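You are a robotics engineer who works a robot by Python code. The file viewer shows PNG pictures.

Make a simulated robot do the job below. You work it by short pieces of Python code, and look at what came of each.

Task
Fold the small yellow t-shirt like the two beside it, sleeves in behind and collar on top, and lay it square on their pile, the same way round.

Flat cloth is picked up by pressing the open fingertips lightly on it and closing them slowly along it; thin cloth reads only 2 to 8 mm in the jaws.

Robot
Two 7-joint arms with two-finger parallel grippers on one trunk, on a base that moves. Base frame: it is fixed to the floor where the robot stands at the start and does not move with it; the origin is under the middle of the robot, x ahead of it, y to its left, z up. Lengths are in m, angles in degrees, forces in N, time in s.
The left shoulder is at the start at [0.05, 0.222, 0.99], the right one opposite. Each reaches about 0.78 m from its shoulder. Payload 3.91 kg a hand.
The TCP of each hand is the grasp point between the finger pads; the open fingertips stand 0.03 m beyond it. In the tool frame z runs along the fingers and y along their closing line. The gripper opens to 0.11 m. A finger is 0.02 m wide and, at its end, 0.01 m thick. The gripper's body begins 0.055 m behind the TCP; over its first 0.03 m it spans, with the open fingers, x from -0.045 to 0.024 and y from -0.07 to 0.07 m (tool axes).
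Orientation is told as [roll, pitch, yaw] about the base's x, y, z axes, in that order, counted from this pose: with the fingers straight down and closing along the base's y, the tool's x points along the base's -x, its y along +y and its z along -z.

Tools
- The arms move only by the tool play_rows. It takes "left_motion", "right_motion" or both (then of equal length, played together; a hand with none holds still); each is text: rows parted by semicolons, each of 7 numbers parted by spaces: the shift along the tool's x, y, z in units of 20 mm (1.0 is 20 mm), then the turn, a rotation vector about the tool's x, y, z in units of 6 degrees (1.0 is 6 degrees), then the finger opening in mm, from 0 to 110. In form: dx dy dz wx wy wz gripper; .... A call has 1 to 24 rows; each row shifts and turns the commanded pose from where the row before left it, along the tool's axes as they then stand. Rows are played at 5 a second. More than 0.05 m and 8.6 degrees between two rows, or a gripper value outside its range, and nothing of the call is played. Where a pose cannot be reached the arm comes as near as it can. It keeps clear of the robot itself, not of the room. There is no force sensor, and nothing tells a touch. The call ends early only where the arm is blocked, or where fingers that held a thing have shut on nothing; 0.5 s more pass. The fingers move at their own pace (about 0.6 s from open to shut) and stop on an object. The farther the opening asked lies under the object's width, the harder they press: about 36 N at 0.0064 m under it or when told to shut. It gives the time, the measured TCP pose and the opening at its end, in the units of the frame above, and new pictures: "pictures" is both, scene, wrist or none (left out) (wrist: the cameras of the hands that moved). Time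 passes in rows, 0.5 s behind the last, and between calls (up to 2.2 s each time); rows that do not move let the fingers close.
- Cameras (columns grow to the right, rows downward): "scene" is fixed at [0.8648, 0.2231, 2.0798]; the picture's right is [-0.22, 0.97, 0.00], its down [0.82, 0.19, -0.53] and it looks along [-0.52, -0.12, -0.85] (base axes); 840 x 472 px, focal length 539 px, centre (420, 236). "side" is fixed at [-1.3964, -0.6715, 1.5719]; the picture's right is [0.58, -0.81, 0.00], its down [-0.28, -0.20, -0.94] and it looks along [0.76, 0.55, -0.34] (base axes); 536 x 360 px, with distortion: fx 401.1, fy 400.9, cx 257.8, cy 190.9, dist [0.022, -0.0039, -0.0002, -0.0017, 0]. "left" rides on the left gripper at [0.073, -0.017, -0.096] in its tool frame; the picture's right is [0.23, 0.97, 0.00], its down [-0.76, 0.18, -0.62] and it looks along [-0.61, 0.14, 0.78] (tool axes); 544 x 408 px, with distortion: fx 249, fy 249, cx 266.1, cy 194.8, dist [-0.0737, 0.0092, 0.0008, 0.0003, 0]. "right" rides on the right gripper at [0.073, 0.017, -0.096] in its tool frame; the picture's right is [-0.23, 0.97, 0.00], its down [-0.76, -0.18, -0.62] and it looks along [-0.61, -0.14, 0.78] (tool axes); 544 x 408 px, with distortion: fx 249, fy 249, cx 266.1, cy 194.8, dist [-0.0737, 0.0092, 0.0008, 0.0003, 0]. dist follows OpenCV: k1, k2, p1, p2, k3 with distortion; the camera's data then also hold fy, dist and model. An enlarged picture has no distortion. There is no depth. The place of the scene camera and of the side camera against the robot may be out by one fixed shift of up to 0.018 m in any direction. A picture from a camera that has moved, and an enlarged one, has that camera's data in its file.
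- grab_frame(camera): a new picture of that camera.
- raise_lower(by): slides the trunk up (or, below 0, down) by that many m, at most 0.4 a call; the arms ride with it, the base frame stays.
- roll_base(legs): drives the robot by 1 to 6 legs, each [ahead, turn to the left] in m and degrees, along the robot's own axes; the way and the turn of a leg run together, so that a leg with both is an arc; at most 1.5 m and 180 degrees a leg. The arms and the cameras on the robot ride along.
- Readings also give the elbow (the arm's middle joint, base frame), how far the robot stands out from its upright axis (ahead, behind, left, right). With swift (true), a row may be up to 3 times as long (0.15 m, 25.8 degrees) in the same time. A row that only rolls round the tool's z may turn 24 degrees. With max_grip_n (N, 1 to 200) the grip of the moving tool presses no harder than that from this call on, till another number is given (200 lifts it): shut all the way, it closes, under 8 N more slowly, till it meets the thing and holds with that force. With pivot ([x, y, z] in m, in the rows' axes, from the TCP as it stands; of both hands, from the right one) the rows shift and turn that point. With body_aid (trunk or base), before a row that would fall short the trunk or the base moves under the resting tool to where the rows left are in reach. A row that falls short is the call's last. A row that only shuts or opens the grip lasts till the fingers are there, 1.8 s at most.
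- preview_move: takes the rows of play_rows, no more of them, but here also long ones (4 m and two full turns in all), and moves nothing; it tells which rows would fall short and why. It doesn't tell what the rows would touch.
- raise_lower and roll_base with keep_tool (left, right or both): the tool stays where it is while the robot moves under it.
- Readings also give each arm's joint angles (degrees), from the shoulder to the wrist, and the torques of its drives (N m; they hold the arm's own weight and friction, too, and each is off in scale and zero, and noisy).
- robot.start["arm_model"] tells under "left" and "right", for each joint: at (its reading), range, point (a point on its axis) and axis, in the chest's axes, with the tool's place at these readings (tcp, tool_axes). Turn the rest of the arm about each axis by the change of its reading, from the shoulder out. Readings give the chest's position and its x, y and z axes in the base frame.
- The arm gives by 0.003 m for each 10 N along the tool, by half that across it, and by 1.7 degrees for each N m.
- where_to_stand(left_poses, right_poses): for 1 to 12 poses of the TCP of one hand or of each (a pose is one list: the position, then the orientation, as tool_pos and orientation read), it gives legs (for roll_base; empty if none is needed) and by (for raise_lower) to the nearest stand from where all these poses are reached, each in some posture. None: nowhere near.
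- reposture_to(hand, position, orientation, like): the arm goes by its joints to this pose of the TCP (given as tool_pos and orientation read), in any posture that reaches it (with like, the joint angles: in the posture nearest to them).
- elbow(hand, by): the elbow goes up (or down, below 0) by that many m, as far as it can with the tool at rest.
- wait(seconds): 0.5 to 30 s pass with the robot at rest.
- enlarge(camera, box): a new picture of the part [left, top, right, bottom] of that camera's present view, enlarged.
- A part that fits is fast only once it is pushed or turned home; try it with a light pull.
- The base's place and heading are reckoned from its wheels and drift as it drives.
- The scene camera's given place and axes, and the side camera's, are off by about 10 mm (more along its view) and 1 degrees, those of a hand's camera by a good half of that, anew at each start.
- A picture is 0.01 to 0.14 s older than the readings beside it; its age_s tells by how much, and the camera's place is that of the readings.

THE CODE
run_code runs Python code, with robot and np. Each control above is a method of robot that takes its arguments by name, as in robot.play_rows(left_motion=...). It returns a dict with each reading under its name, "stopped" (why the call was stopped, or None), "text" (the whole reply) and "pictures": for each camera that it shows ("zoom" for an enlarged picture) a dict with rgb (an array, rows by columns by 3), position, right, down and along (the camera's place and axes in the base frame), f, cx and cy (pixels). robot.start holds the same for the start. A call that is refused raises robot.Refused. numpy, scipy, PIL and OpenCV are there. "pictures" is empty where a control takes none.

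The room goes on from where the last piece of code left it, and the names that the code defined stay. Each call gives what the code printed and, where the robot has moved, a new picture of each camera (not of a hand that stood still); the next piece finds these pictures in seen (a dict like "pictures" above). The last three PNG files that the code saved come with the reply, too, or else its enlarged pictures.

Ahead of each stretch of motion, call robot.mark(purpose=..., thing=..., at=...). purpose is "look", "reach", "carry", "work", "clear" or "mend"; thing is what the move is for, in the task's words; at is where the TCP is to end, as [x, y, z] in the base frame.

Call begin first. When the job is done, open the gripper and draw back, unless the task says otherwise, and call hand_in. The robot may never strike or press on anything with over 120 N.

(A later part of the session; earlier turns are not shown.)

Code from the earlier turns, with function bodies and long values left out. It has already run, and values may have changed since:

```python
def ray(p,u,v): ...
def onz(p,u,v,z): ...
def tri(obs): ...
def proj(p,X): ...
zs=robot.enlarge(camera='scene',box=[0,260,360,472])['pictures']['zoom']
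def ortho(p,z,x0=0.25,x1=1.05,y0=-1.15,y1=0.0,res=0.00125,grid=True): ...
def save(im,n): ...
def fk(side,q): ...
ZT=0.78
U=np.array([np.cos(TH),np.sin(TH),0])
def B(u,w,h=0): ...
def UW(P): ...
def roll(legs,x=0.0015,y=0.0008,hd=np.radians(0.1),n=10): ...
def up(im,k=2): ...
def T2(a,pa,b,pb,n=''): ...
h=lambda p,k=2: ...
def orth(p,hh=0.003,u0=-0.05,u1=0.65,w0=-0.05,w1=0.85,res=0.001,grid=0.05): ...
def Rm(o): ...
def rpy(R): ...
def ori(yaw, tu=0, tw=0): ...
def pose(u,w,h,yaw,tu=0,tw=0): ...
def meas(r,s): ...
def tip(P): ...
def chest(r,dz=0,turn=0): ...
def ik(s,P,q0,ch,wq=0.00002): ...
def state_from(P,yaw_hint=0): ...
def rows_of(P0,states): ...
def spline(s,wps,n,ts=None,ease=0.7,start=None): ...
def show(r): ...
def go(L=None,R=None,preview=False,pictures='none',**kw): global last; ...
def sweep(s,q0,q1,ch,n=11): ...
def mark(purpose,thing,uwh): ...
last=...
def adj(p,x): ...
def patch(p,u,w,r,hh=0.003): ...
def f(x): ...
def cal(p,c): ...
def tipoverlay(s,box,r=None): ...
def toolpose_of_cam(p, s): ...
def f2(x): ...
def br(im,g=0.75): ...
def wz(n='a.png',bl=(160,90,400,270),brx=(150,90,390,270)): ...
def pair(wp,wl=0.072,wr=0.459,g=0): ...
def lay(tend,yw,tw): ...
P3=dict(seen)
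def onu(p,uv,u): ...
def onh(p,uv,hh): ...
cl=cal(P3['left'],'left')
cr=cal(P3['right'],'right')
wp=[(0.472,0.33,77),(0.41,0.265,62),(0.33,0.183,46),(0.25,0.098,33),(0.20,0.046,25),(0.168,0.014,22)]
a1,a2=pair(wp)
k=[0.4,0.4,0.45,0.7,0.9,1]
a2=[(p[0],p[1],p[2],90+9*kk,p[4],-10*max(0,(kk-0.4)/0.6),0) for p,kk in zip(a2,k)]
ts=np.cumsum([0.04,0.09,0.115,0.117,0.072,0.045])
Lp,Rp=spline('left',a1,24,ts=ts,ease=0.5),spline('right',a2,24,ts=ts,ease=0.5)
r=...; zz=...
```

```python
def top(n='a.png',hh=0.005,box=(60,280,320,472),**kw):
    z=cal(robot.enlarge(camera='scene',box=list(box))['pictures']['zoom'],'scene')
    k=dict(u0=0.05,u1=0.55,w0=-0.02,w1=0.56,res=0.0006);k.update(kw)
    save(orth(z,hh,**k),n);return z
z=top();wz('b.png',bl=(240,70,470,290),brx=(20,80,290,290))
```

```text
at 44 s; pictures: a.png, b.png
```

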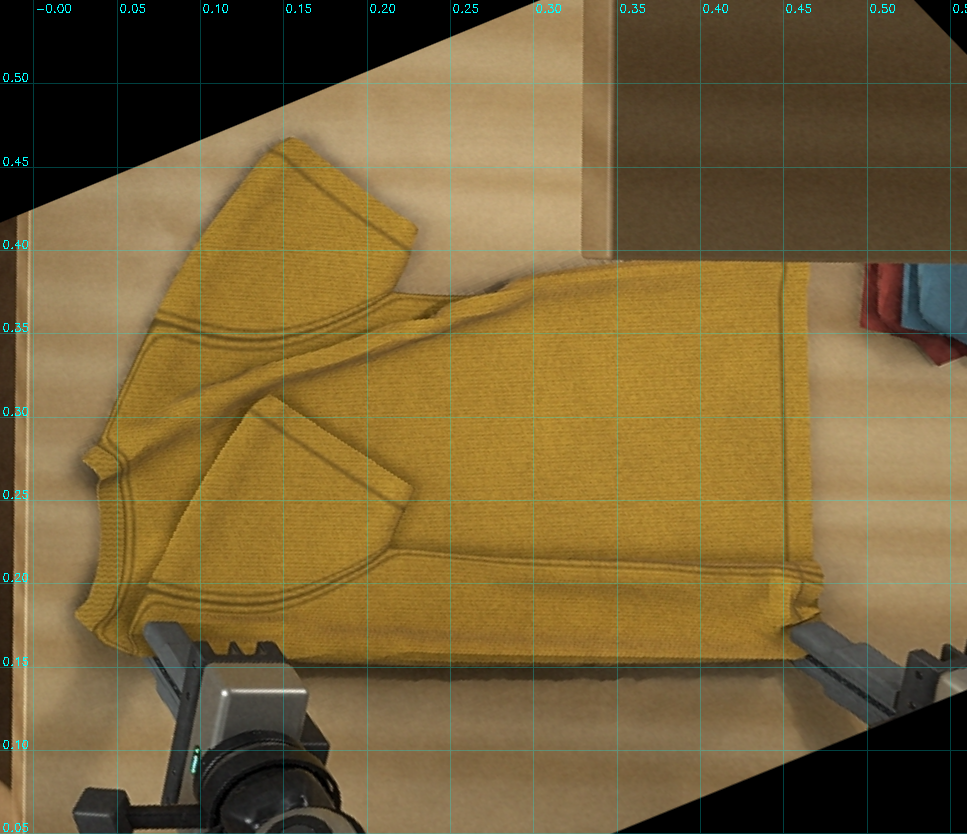

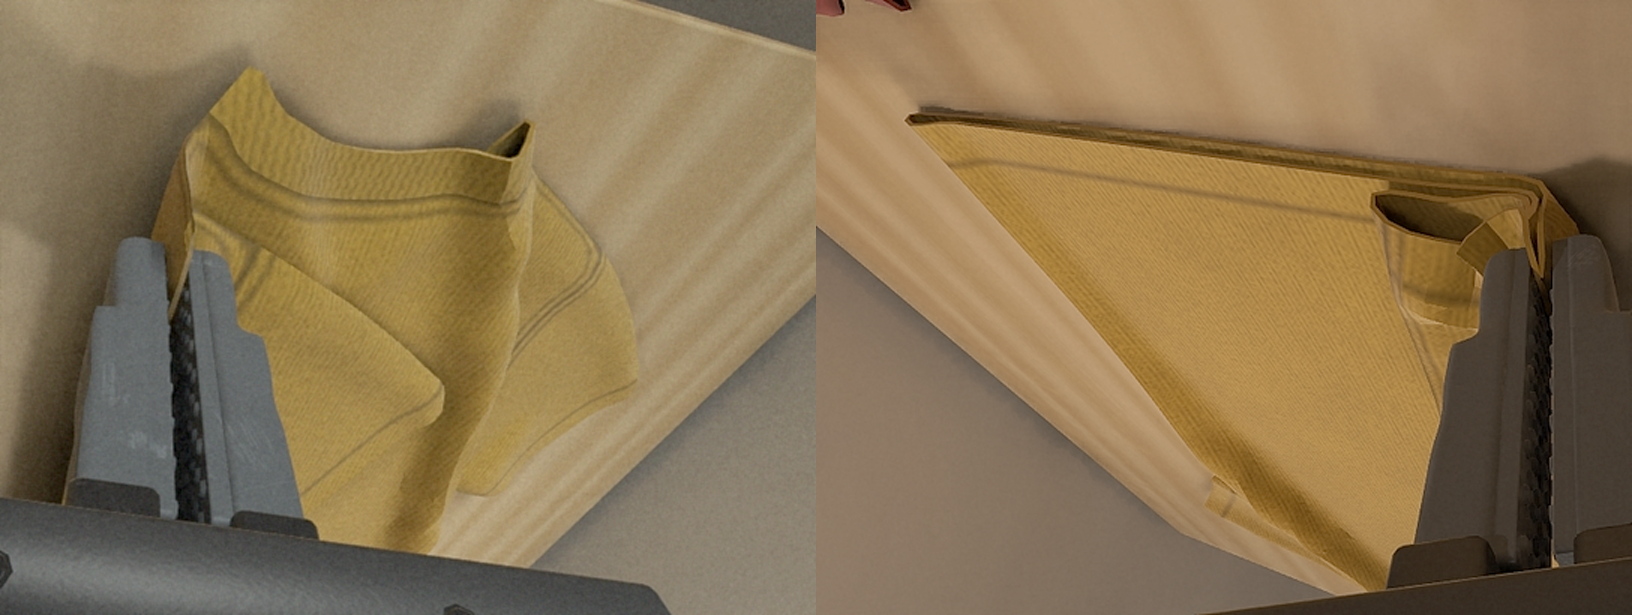

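```python
L1=[[0.166,0.072,0.013,-90,22,0,14],[0.162,0.072,0.015,-90,20,0,26]]
R1=[[0.166,0.459,0.013,99,22,-10,14],[0.162,0.459,0.015,100,20,-10,26]]
Lp=L1+spline('left',[(0.158,0.072,0.05,-90,14,0,30),(0.24,0.09,0.10,-90,8,0,34),(0.36,0.13,0.10,-90,0,0,36)],14,start=L1[-1],ts=[0.3,0.65,1])
Rp=R1+spline('right',[(0.160,0.462,0.05,101,14,-10,30),(0.24,0.46,0.10,96,6,-5,34),(0.34,0.458,0.09,90,0,0,34)],14,start=R1[-1],ts=[0.3,0.65,1])
r=go(Lp,Rp,preview=True)
if 'every row' in r['text']:
    mark('clear','yellow t-shirt',(0.35,0.29,0.10))
    r=go(Lp,Rp)
    z=top()
```

```text
left 16 max step 0.034 2.0
right 16 max step 0.033 3.4
every row is in reach
left tip [0.3602 0.1295 0.0997] cmd [0.36, 0.13, 0.1, -90.0, 0.0, 0.0, 36.0] open 0.035 
    q [112.9, 31.1, -111.8, 62.4, -68.2, 90.8, 117.7] tq [13.75, -2.52, 4.77, -2.48, 0.06, 0.04, 0.1] elbow [0.1  0.01 0.31]
right tip [0.3395 0.458  0.0899] cmd [0.34, 0.458, 0.09, 90.0, 0.0, -0.0, 34.0] open 0.035 
    q [97.0, 16.0, -81.9, 64.0, -88.1, 101.9, 138.3] tq [19.48, 0.76, 4.54, -0.43, -0.05, -0.09, -0.03] elbow [0.14 0.66 0.25]
stopped None chest [-0.2001  0.3703  0.2112] t 47.2
at 47 s; pictures: scene, right, left, side, a.png
```

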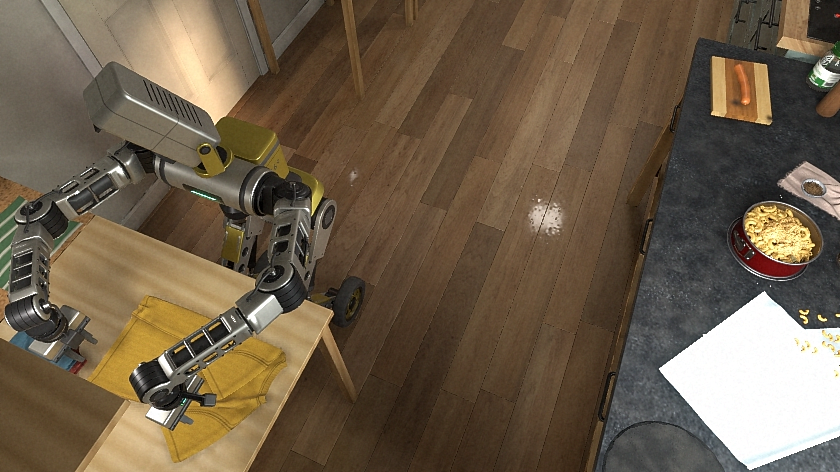

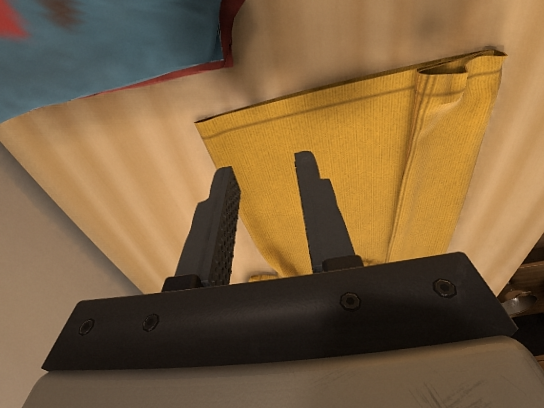

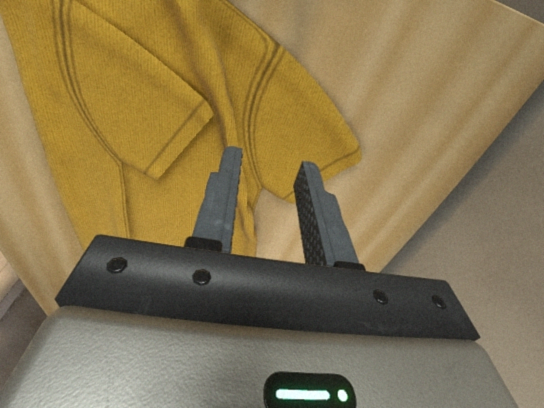

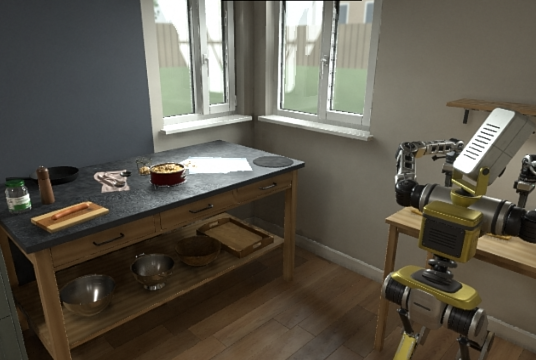

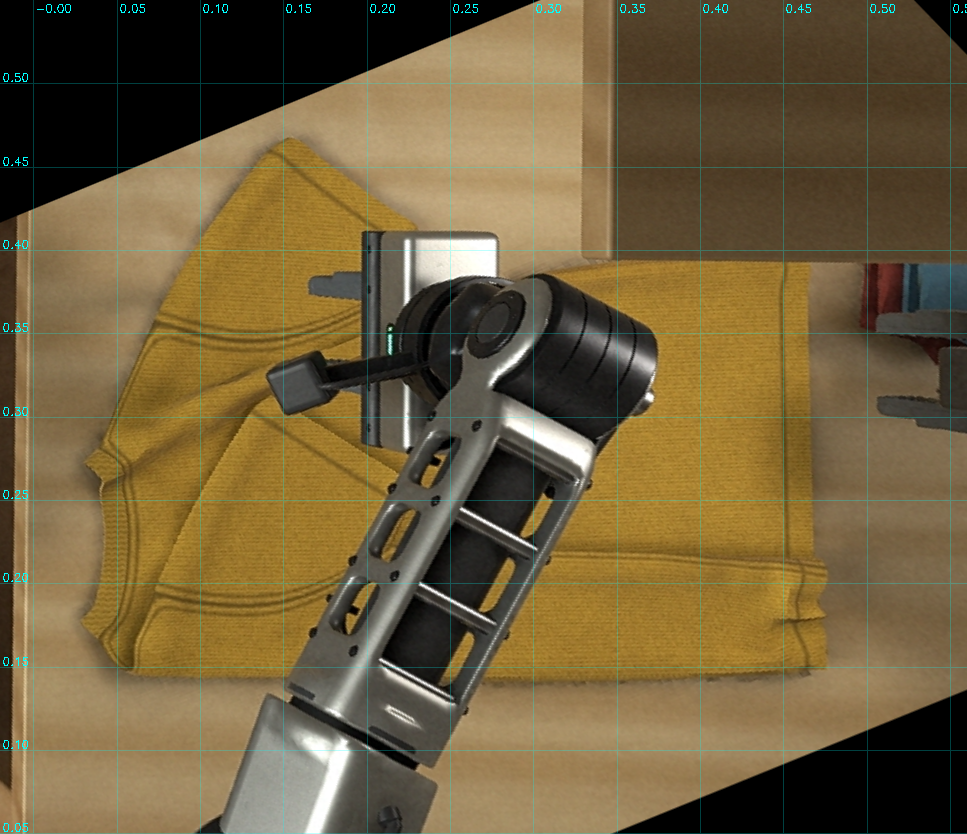

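```python
def wtop(s,n,hh=0.005,box=None,**kw):
    p=robot.enlarge(camera=s,box=list(box))['pictures']['zoom'] if box else robot.grab_frame(camera=s)['pictures'][s]
    p=cal(p,s);k=dict(u0=0.1,u1=0.55,res=0.0006);k.update(kw);im=br(orth(p,hh,**k),0.85)
    if n: save(im,n)
    return im
A=wtop('left',None,w0=0.0,w1=0.32);Bb=wtop('right',None,w0=0.25,w1=0.56);save(np.hstack([A,Bb]),'a.png')
wz('b.png',bl=(150,30,390,230),brx=(380,30,530,155))
```

```text
at 47 s; pictures: a.png, b.png
```

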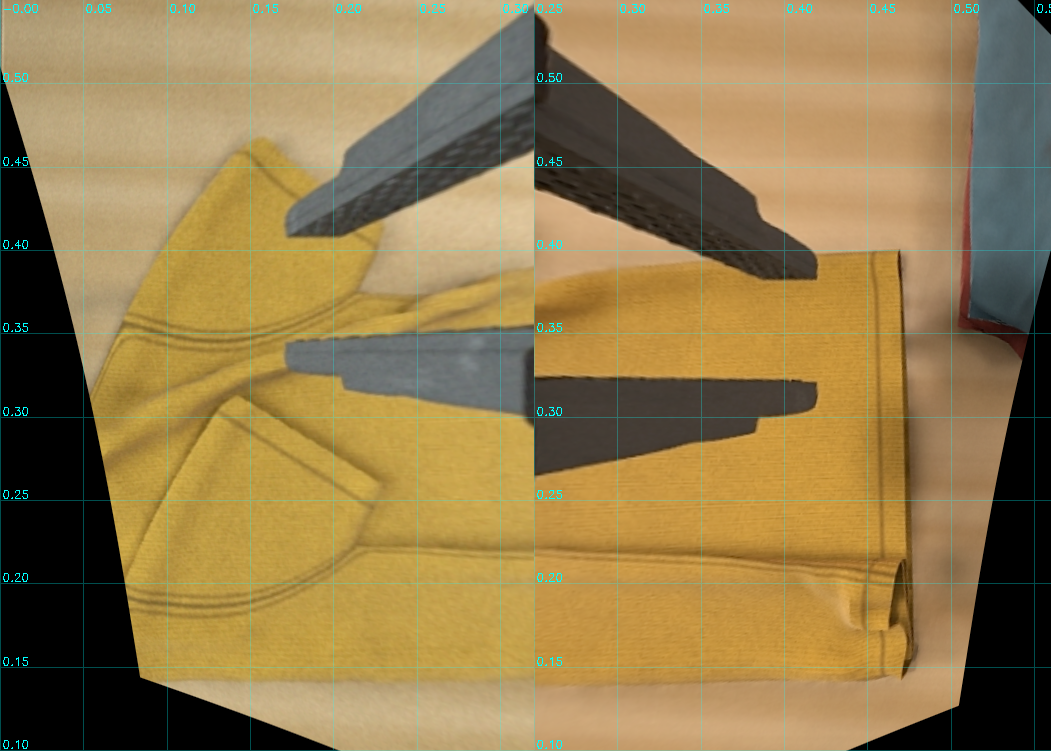

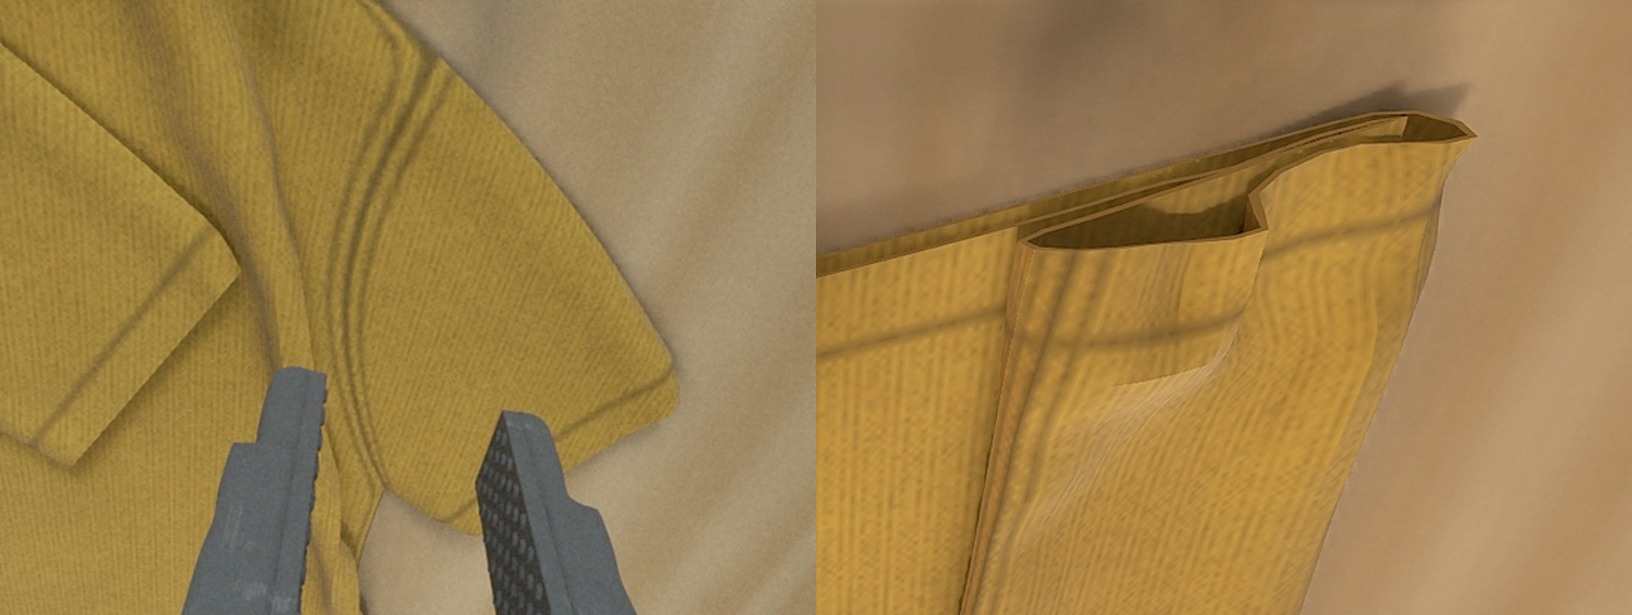

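```python
for u,t in [(0.425,0),(0.43,0),(0.43,2),(0.436,3),(0.44,4)]:
    q,e,ea,el=ik('left',pose(u,0.155,0.0,-90,t),last['left_joint angles'],chest(last));print(u,t,q.round(0),round(e,4),round(ea,2))
Lp=spline('left',[(0.428,0.156,0.03,-90,2,0,35),(0.428,0.156,-0.003,-90,2,0,35)],10,ts=[0.6,1])
Rp=spline('right',[(0.377,0.453,0.03,90,0,0,35),(0.377,0.453,-0.003,90,0,0,35)],10,ts=[0.6,1])
r=go(Lp,Rp,preview=True)
```

```text
0.425 0 [  97.   14. -112.   31.  -69.   85.  105.] 0.0 0.0
0.43 0 [  96.   11. -112.   26.  -69.   86.  103.] 0.0 0.01
0.43 2 [  97.   15. -112.   34.  -70.   83.  107.] 0.0 0.0
0.436 3 [  97.   14. -112.   32.  -70.   82.  106.] 0.0 0.0
0.44 4 [  97.   14. -112.   32.  -70.   81.  106.] 0.0 0.0
left 10 max step 0.022 0.5
right 10 max step 0.015 0.0
every row is in reach
at 47 s; pictures: scene, side
```

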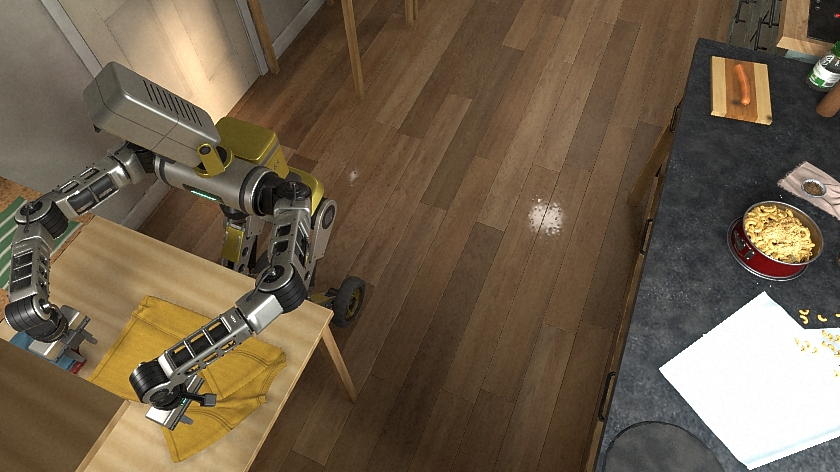

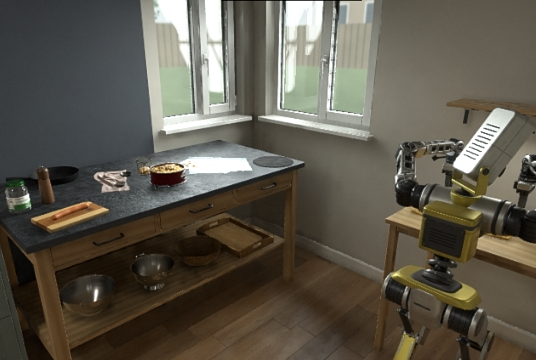

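```python
Lp=spline('left',[(0.435,0.156,0.03,-90,1.5,0,35),(0.435,0.156,-0.003,-90,1.5,0,35)],10,ts=[0.6,1])
Rp=spline('right',[(0.377,0.453,0.03,90,0,0,35),(0.377,0.453,-0.003,90,0,0,35)],10,ts=[0.6,1])
gs=[35,35,31,27,23,19,15,11,6,0,0]
Lp+=[[0.435,0.156,-0.003,-90,1.5,0,g] for g in gs]
Rp+=[[0.377-(35-max(g,6))/2000,0.453,-0.003,90,0,0,g] for g in gs]
r=go(Lp,Rp,preview=True)
if 'every row' in r['text']:
    mark('reach','yellow t-shirt',(0.40,0.30,-0.003))
    r=go(Lp,Rp);wz()
```

```text
left 21 max step 0.024 0.4
right 21 max step 0.015 0.0
every row is in reach
left tip [0.4355 0.1562 0.0024] cmd [0.435, 0.156, -0.003, -90.0, 1.5, 0.0, 0.0] open 0.0027 
    q [95.6, 11.4, -111.3, 26.2, -69.8, 84.6, 103.3] tq [11.61, -0.64, 1.18, -1.61, -0.22, -0.41, 0.12] elbow [0.15 0.11 0.23]
right tip [0.3632 0.4534 0.0027] cmd [0.3625, 0.453, -0.003, 90.0, 0.0, 0.0, 0.0] open 0.0049 
    q [89.1, 13.0, -85.9, 57.9, -93.2, 92.7, 134.8] tq [12.59, -0.07, 1.92, 0.59, 0.26, 0.49, 0.03] elbow [0.14 0.64 0.21]
stopped None chest [-0.2013  0.3704  0.2112] t 56.4
at 56 s; pictures: scene, right, left, side, a.png
```

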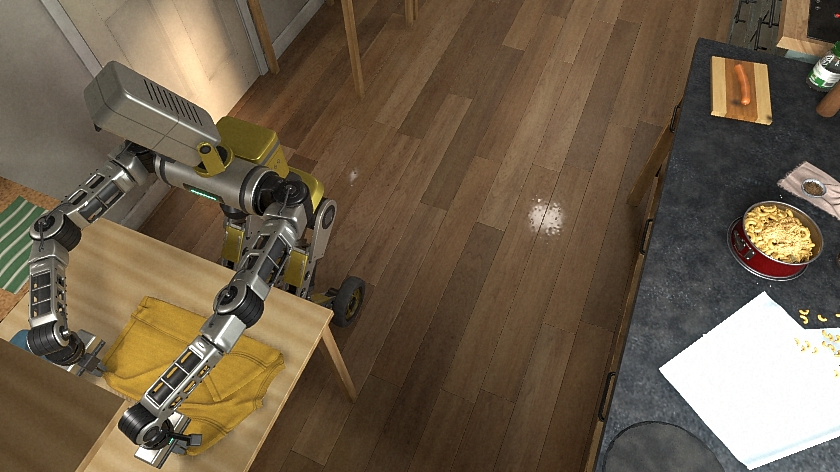

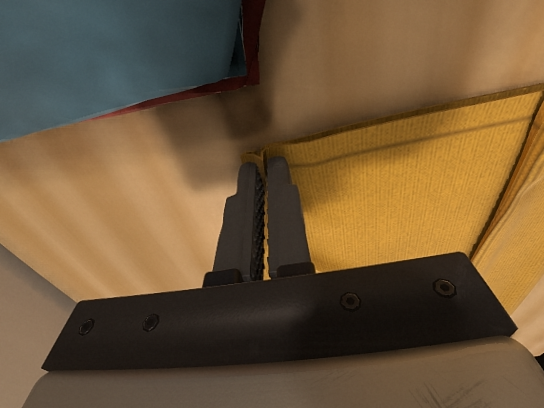

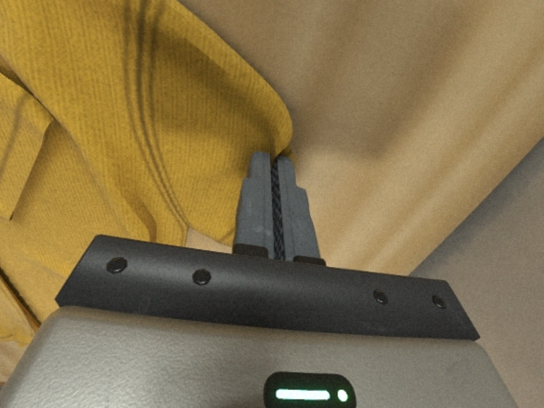

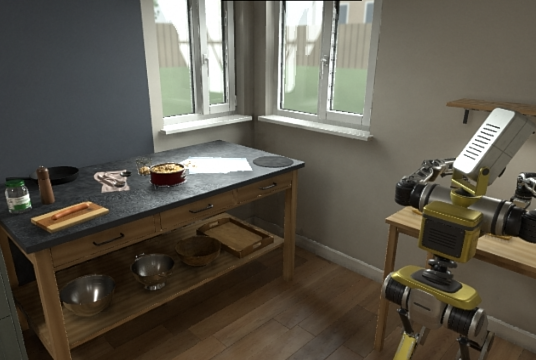

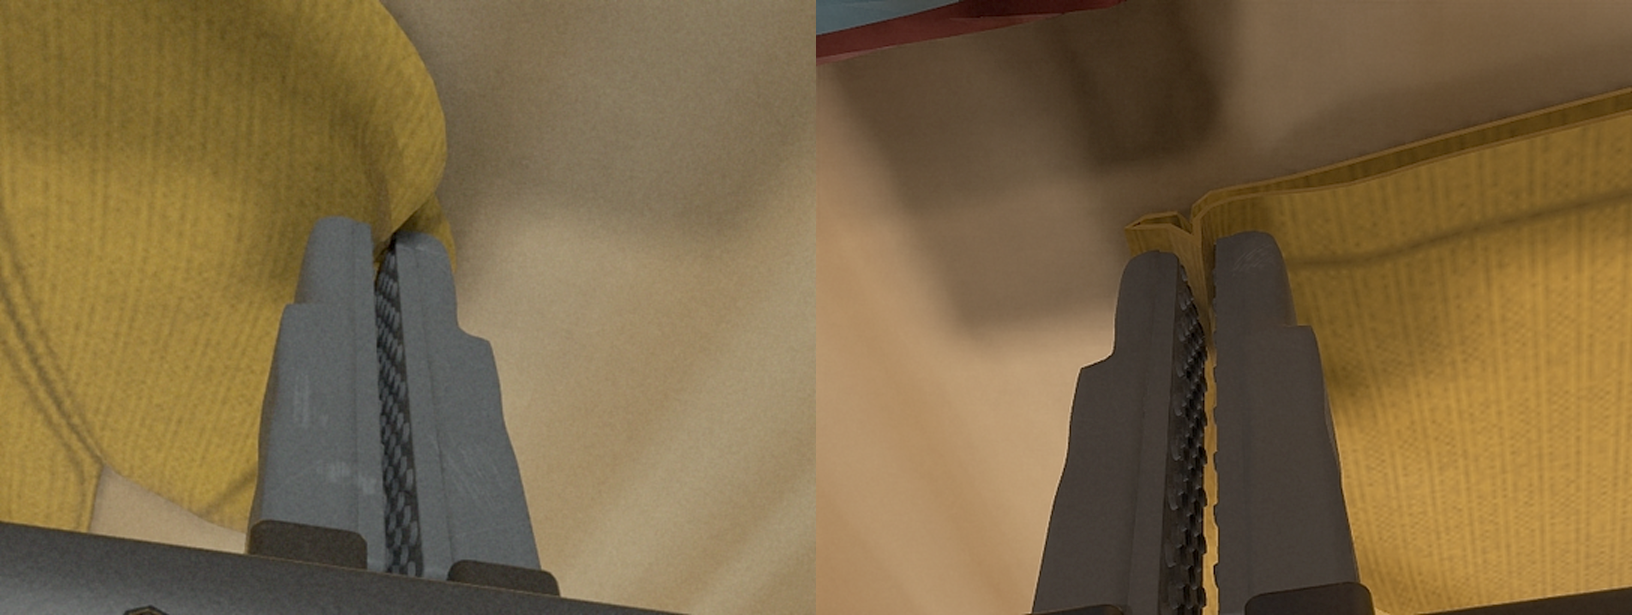

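```python
mark('work','yellow t-shirt',(0.37,0.30,0.07))
Lp=spline('left',[(0.446,0.147,0.025,-90,5,0,0),(0.428,0.141,0.07,-90,10,0,0),(0.385,0.140,0.112,-90,14,0,0)],12)
Rp=spline('right',[(0.364,0.455,0.012,90,2,0,0),(0.357,0.456,0.026,90,6,0,0),(0.342,0.456,0.040,90,10,0,0)],12)
r=go(Lp,Rp)
z=top()
```

```text
left tip [0.3855 0.1396 0.1122] cmd [0.385, 0.14, 0.112, -90.0, 14.0, 0.0, 0.0] open 0.0025 
    q [117.2, 34.5, -114.0, 72.7, -74.3, 77.7, 124.3] tq [13.19, -2.69, 5.33, -3.19, -0.14, -0.11, 0.06] elbow [ 0.08 -0.    0.32]
right tip [0.3418 0.4559 0.0404] cmd [0.342, 0.456, 0.04, 90.0, 10.0, 0.0, 0.0] open 0.0023 
    q [92.6, 22.1, -84.9, 79.5, -97.1, 90.7, 147.0] tq [17.6, 0.5, 5.19, -0.08, -0.17, -0.18, 0.03] elbow [0.13 0.69 0.22]
stopped None chest [-0.2     0.3704  0.2102] t 59.2
at 59 s; pictures: scene, right, left, side, a.png
```

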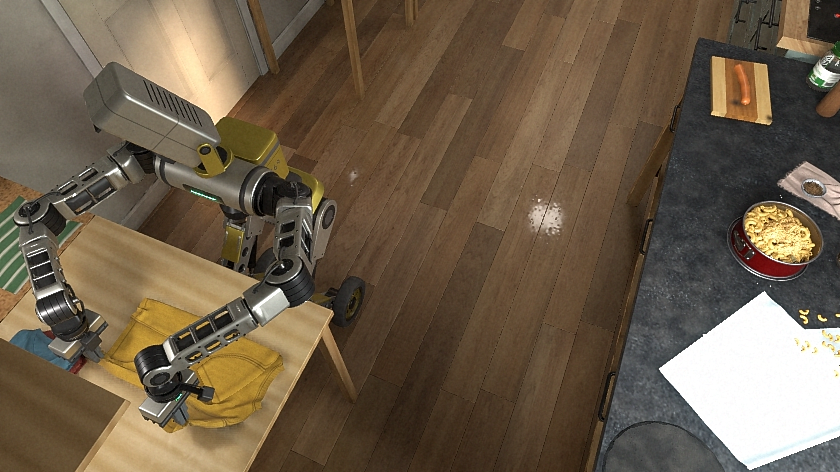

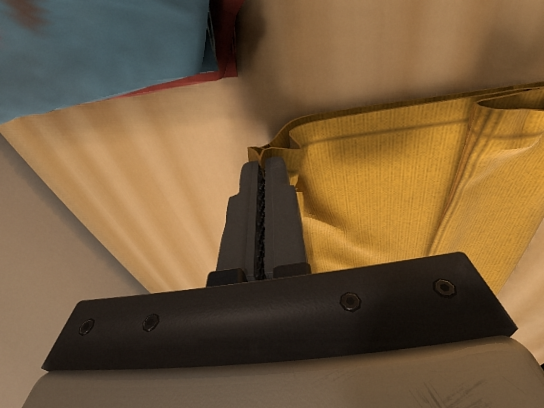

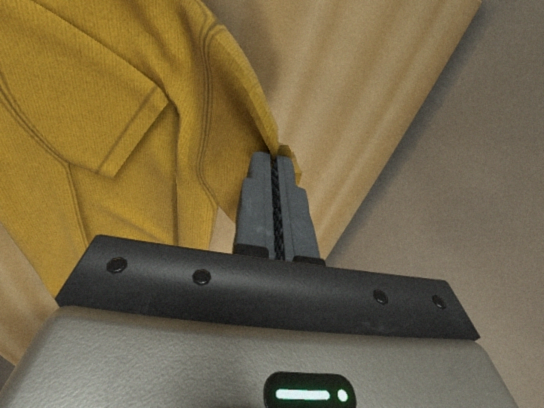

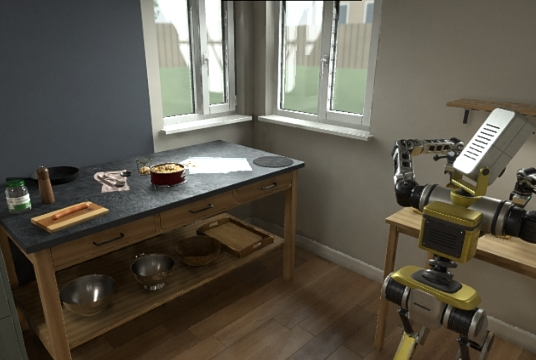

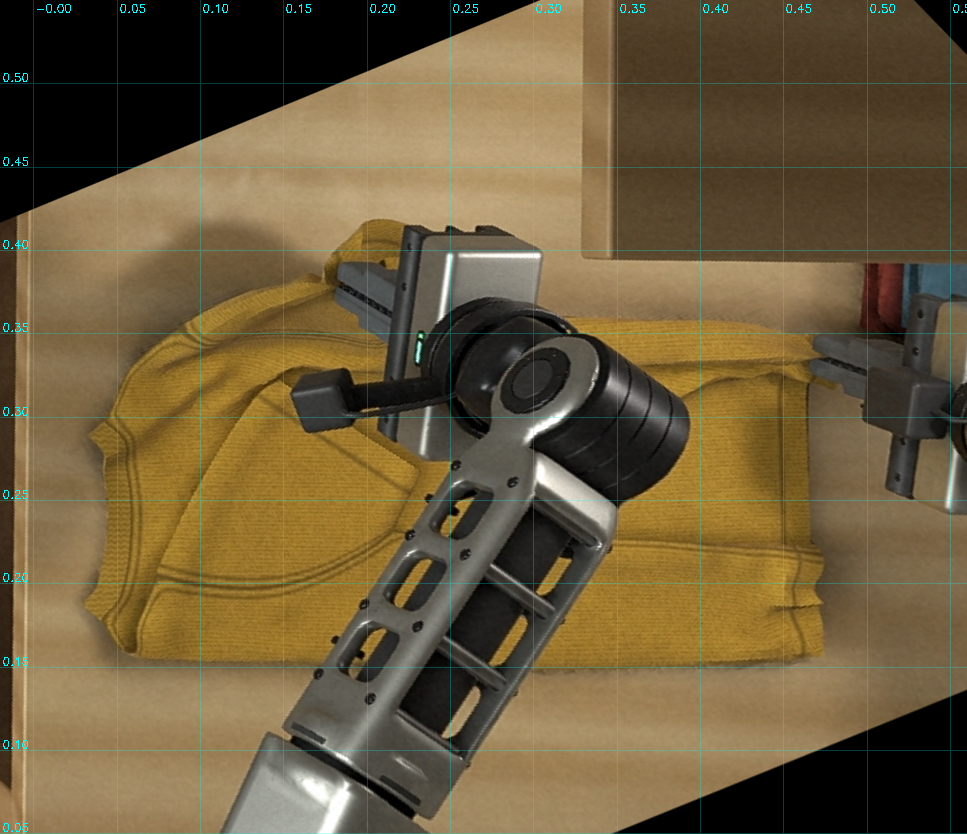

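```python
a_=robot.enlarge(camera='left',box=[0,0,340,255])['pictures']['zoom'];save(br(up(a_['rgb'])),'a.png')
b_=robot.enlarge(camera='right',box=[230,60,510,270])['pictures']['zoom'];save(br(up(b_['rgb'])),'b.png')
```

```text
at 60 s; pictures: a.png, b.png
```

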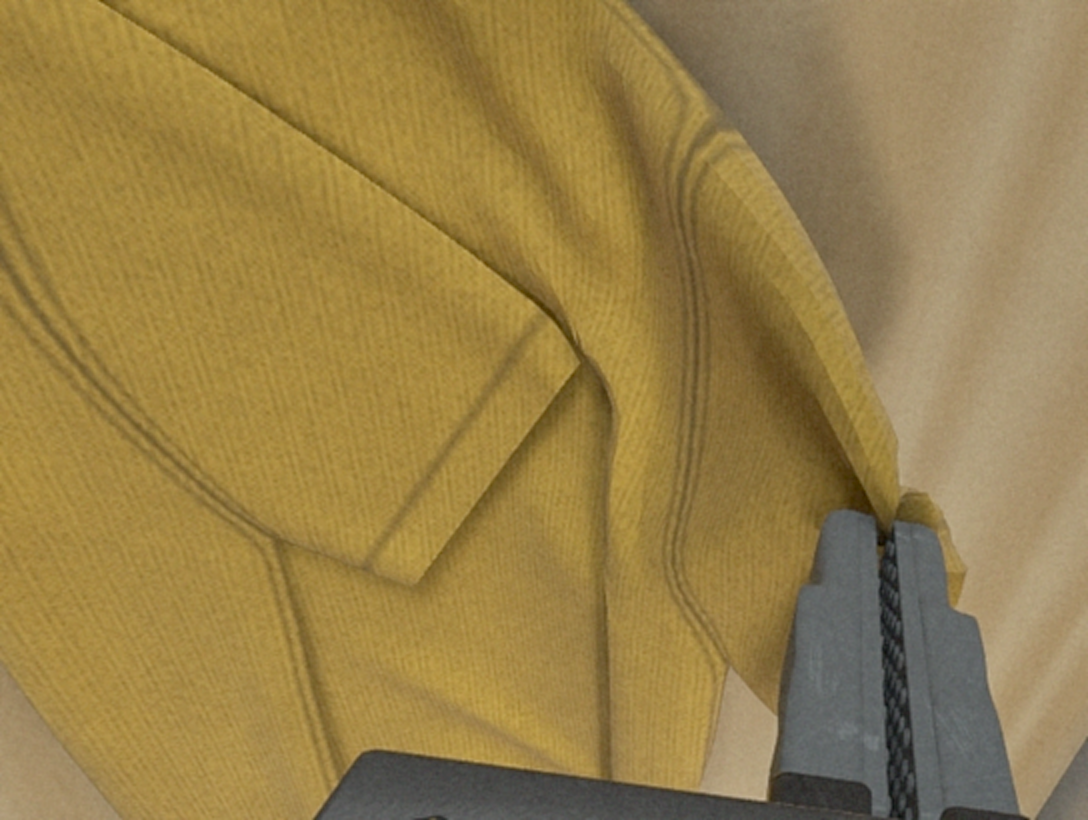

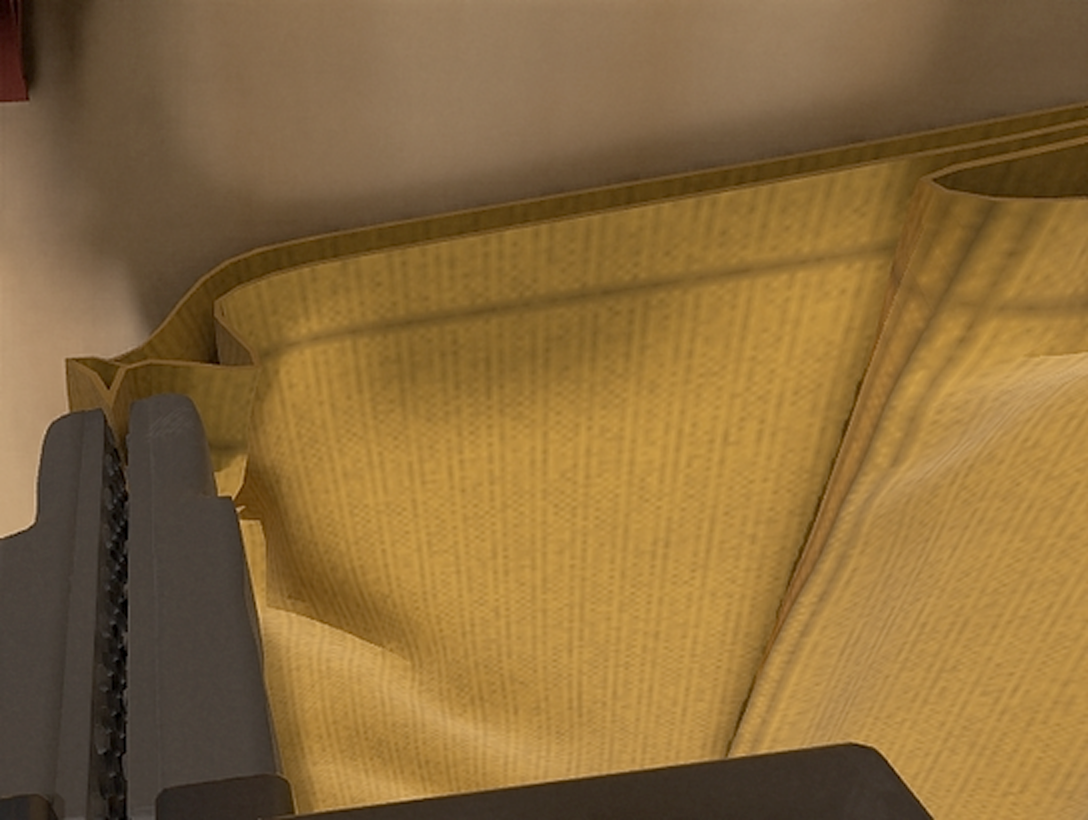

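```python
mark('work','yellow t-shirt',(0.26,0.30,0.02))
Lp=spline('left',[(0.325,0.140,0.112,-90,20,0,0),(0.268,0.140,0.075,-90,27,0,0),(0.226,0.140,0.026,-90,32,0,0)],14)
Rp=spline('right',[(0.326,0.456,0.040,90,17,0,0),(0.311,0.456,0.031,90,25,0,0),(0.299,0.456,0.019,90,32,0,0)],14)
r=go(Lp,Rp,preview=True)
if 'every row' in r['text']:
    r=go(Lp,Rp)
    z=top();wz('b.png',bl=(150,10,470,250),brx=(160,80,400,260))
```

```text
left 14 max step 0.023 2.1
right 14 max step 0.007 2.4
every row is in reach
left tip [0.2265 0.1396 0.0258] cmd [0.226, 0.14, 0.026, -90.0, 32.0, 0.0, 0.0] open 0.0025 
    q [115.4, 65.1, -117.4, 135.2, -116.7, 69.4, 165.7] tq [7.56, -4.0, 5.51, -1.18, -0.62, -0.23, 0.15] elbow [-0.02 -0.11  0.26]
right tip [0.299  0.4557 0.0182] cmd [0.299, 0.456, 0.019, 90.0, 32.0, 0.0, 0.0] open 0.0023 
    q [89.8, 32.3, -90.6, 111.9, -121.6, 84.0, 171.5] tq [15.18, 0.59, 5.28, 0.02, -0.43, -0.06, 0.0] elbow [0.11 0.73 0.21]
stopped None chest [-0.1999  0.3702  0.2102] t 62.6
at 63 s; pictures: scene, right, left, side, a.png, b.png
```

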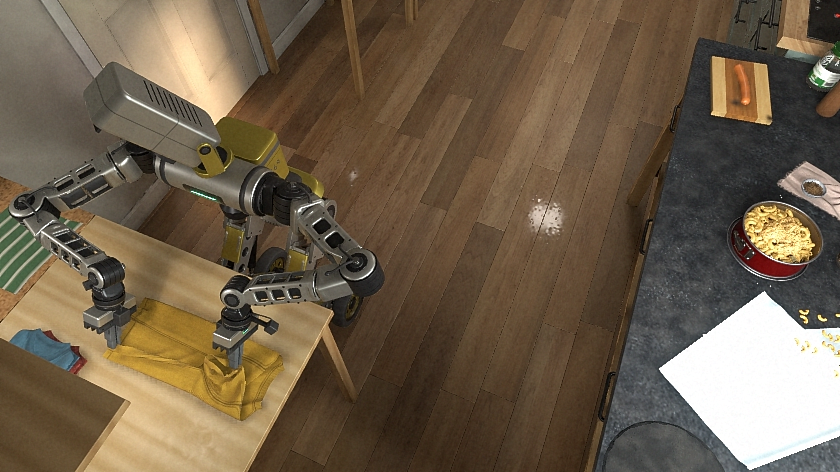

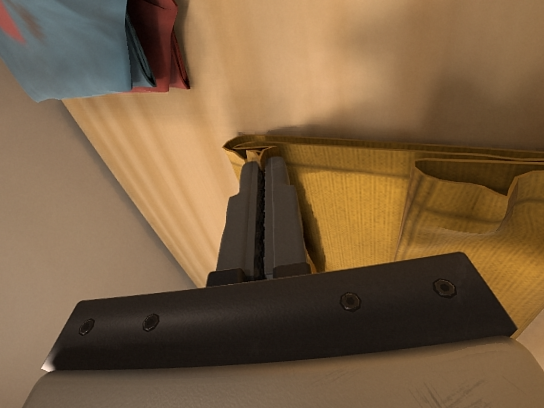

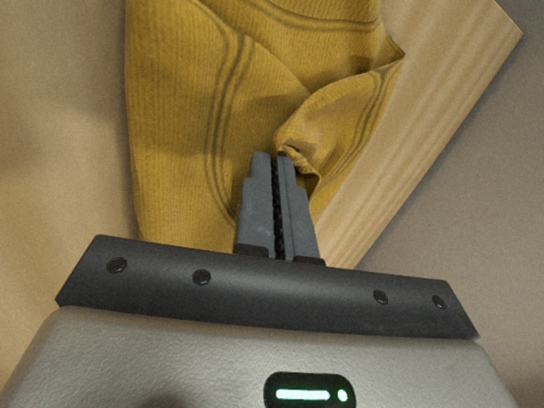

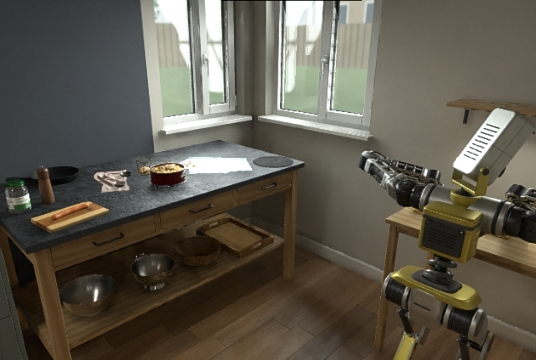

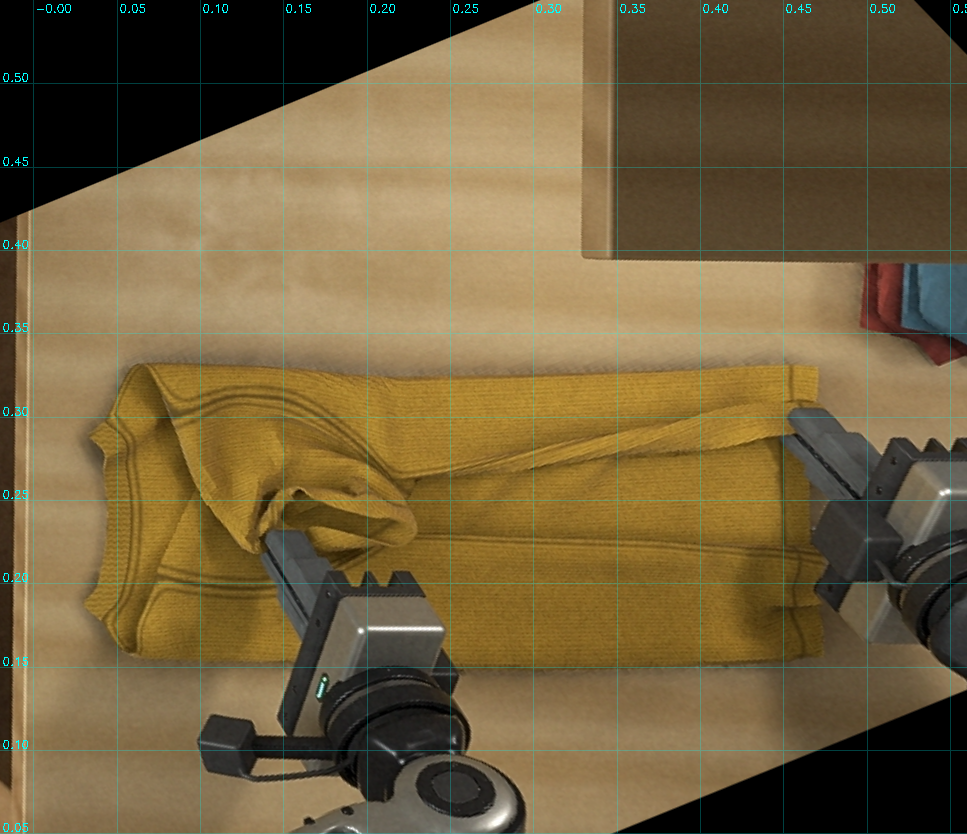

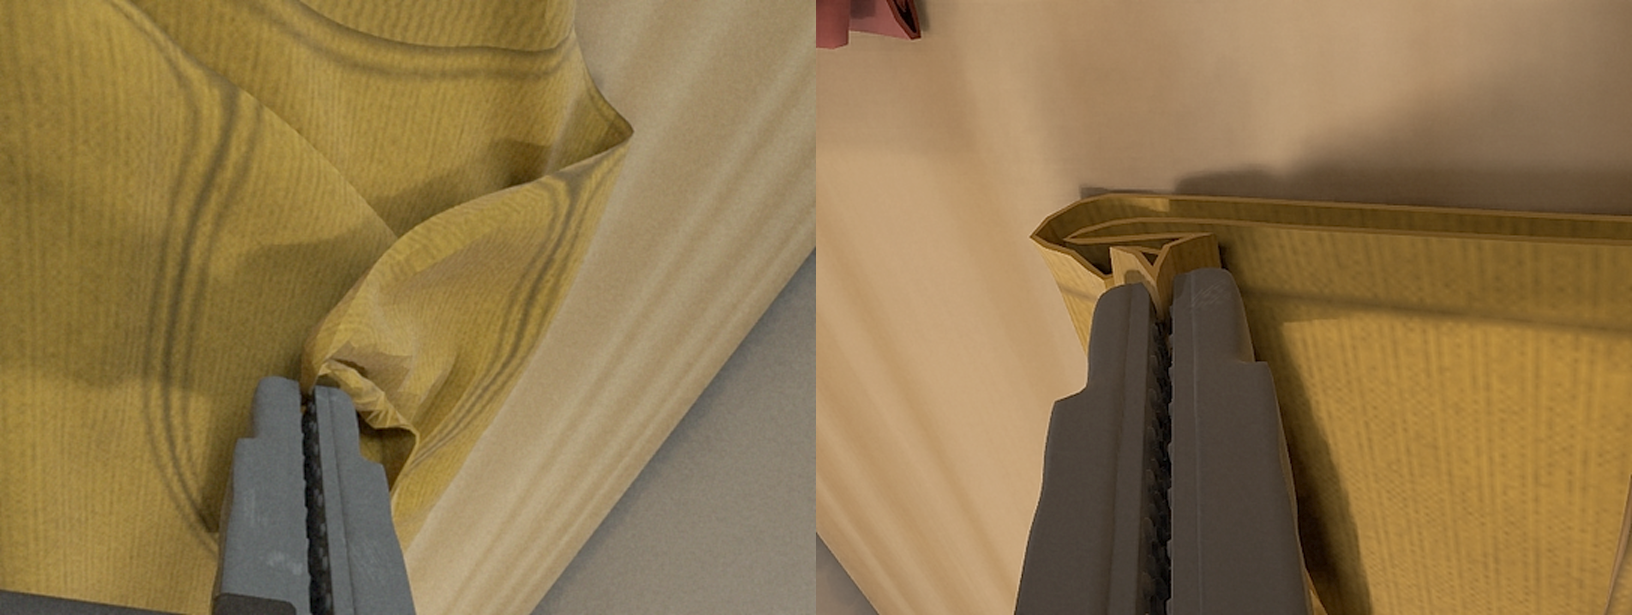

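```python
Lp=spline('left',[(0.222,0.140,0.024,-90,28,0,16),(0.205,0.141,0.023,-90,20,0,22),(0.170,0.142,0.024,-90,14,0,22),(0.155,0.135,0.05,-90,8,0,26),(0.165,0.10,0.11,-100,0,0,40)],18,ts=[0.2,0.38,0.62,0.76,1],ease=0.3)
Rp=spline('right',[(0.297,0.456,0.016,92,26,0,14),(0.284,0.456,0.014,94,18,0,20),(0.258,0.456,0.014,96,12,0,20),(0.250,0.456,0.045,97,8,0,26),(0.27,0.44,0.11,100,0,0,40)],18,ts=[0.2,0.38,0.62,0.76,1],ease=0.3)
r=go(Lp,Rp,preview=True)
if 'every row' in r['text']:
    mark('clear','yellow t-shirt',(0.22,0.27,0.11))
    r=go(Lp,Rp)
    z=top();wz('b.png',bl=(130,0,480,262),brx=(180,20,500,260))
```

```text
left 18 max step 0.016 3.1
right 18 max step 0.017 3.0
every row is in reach
left tip [0.1655 0.1002 0.11  ] cmd [0.165, 0.1, 0.11, -100.0, -0.0, 0.0, 40.0] open 0.0401 
    q [126.7, 64.3, -108.9, 117.1, -69.9, 95.8, 131.6] tq [7.87, -5.2, 5.0, -2.45, -0.17, -0.14, 0.15] elbow [-0.03 -0.11  0.29]
right tip [0.2702 0.44   0.1097] cmd [0.27, 0.44, 0.11, 100.0, -0.0, 0.0, 40.0] open 0.0395 
    q [102.2, 21.5, -84.9, 83.5, -79.4, 100.7, 143.2] tq [17.33, -0.09, 4.65, -1.3, 0.06, -0.09, 0.0] elbow [0.13 0.68 0.27]
stopped None chest [-0.2     0.3704  0.2113] t 67.2
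at 67 s; pictures: scene, right, left, side, a.png, b.png
```

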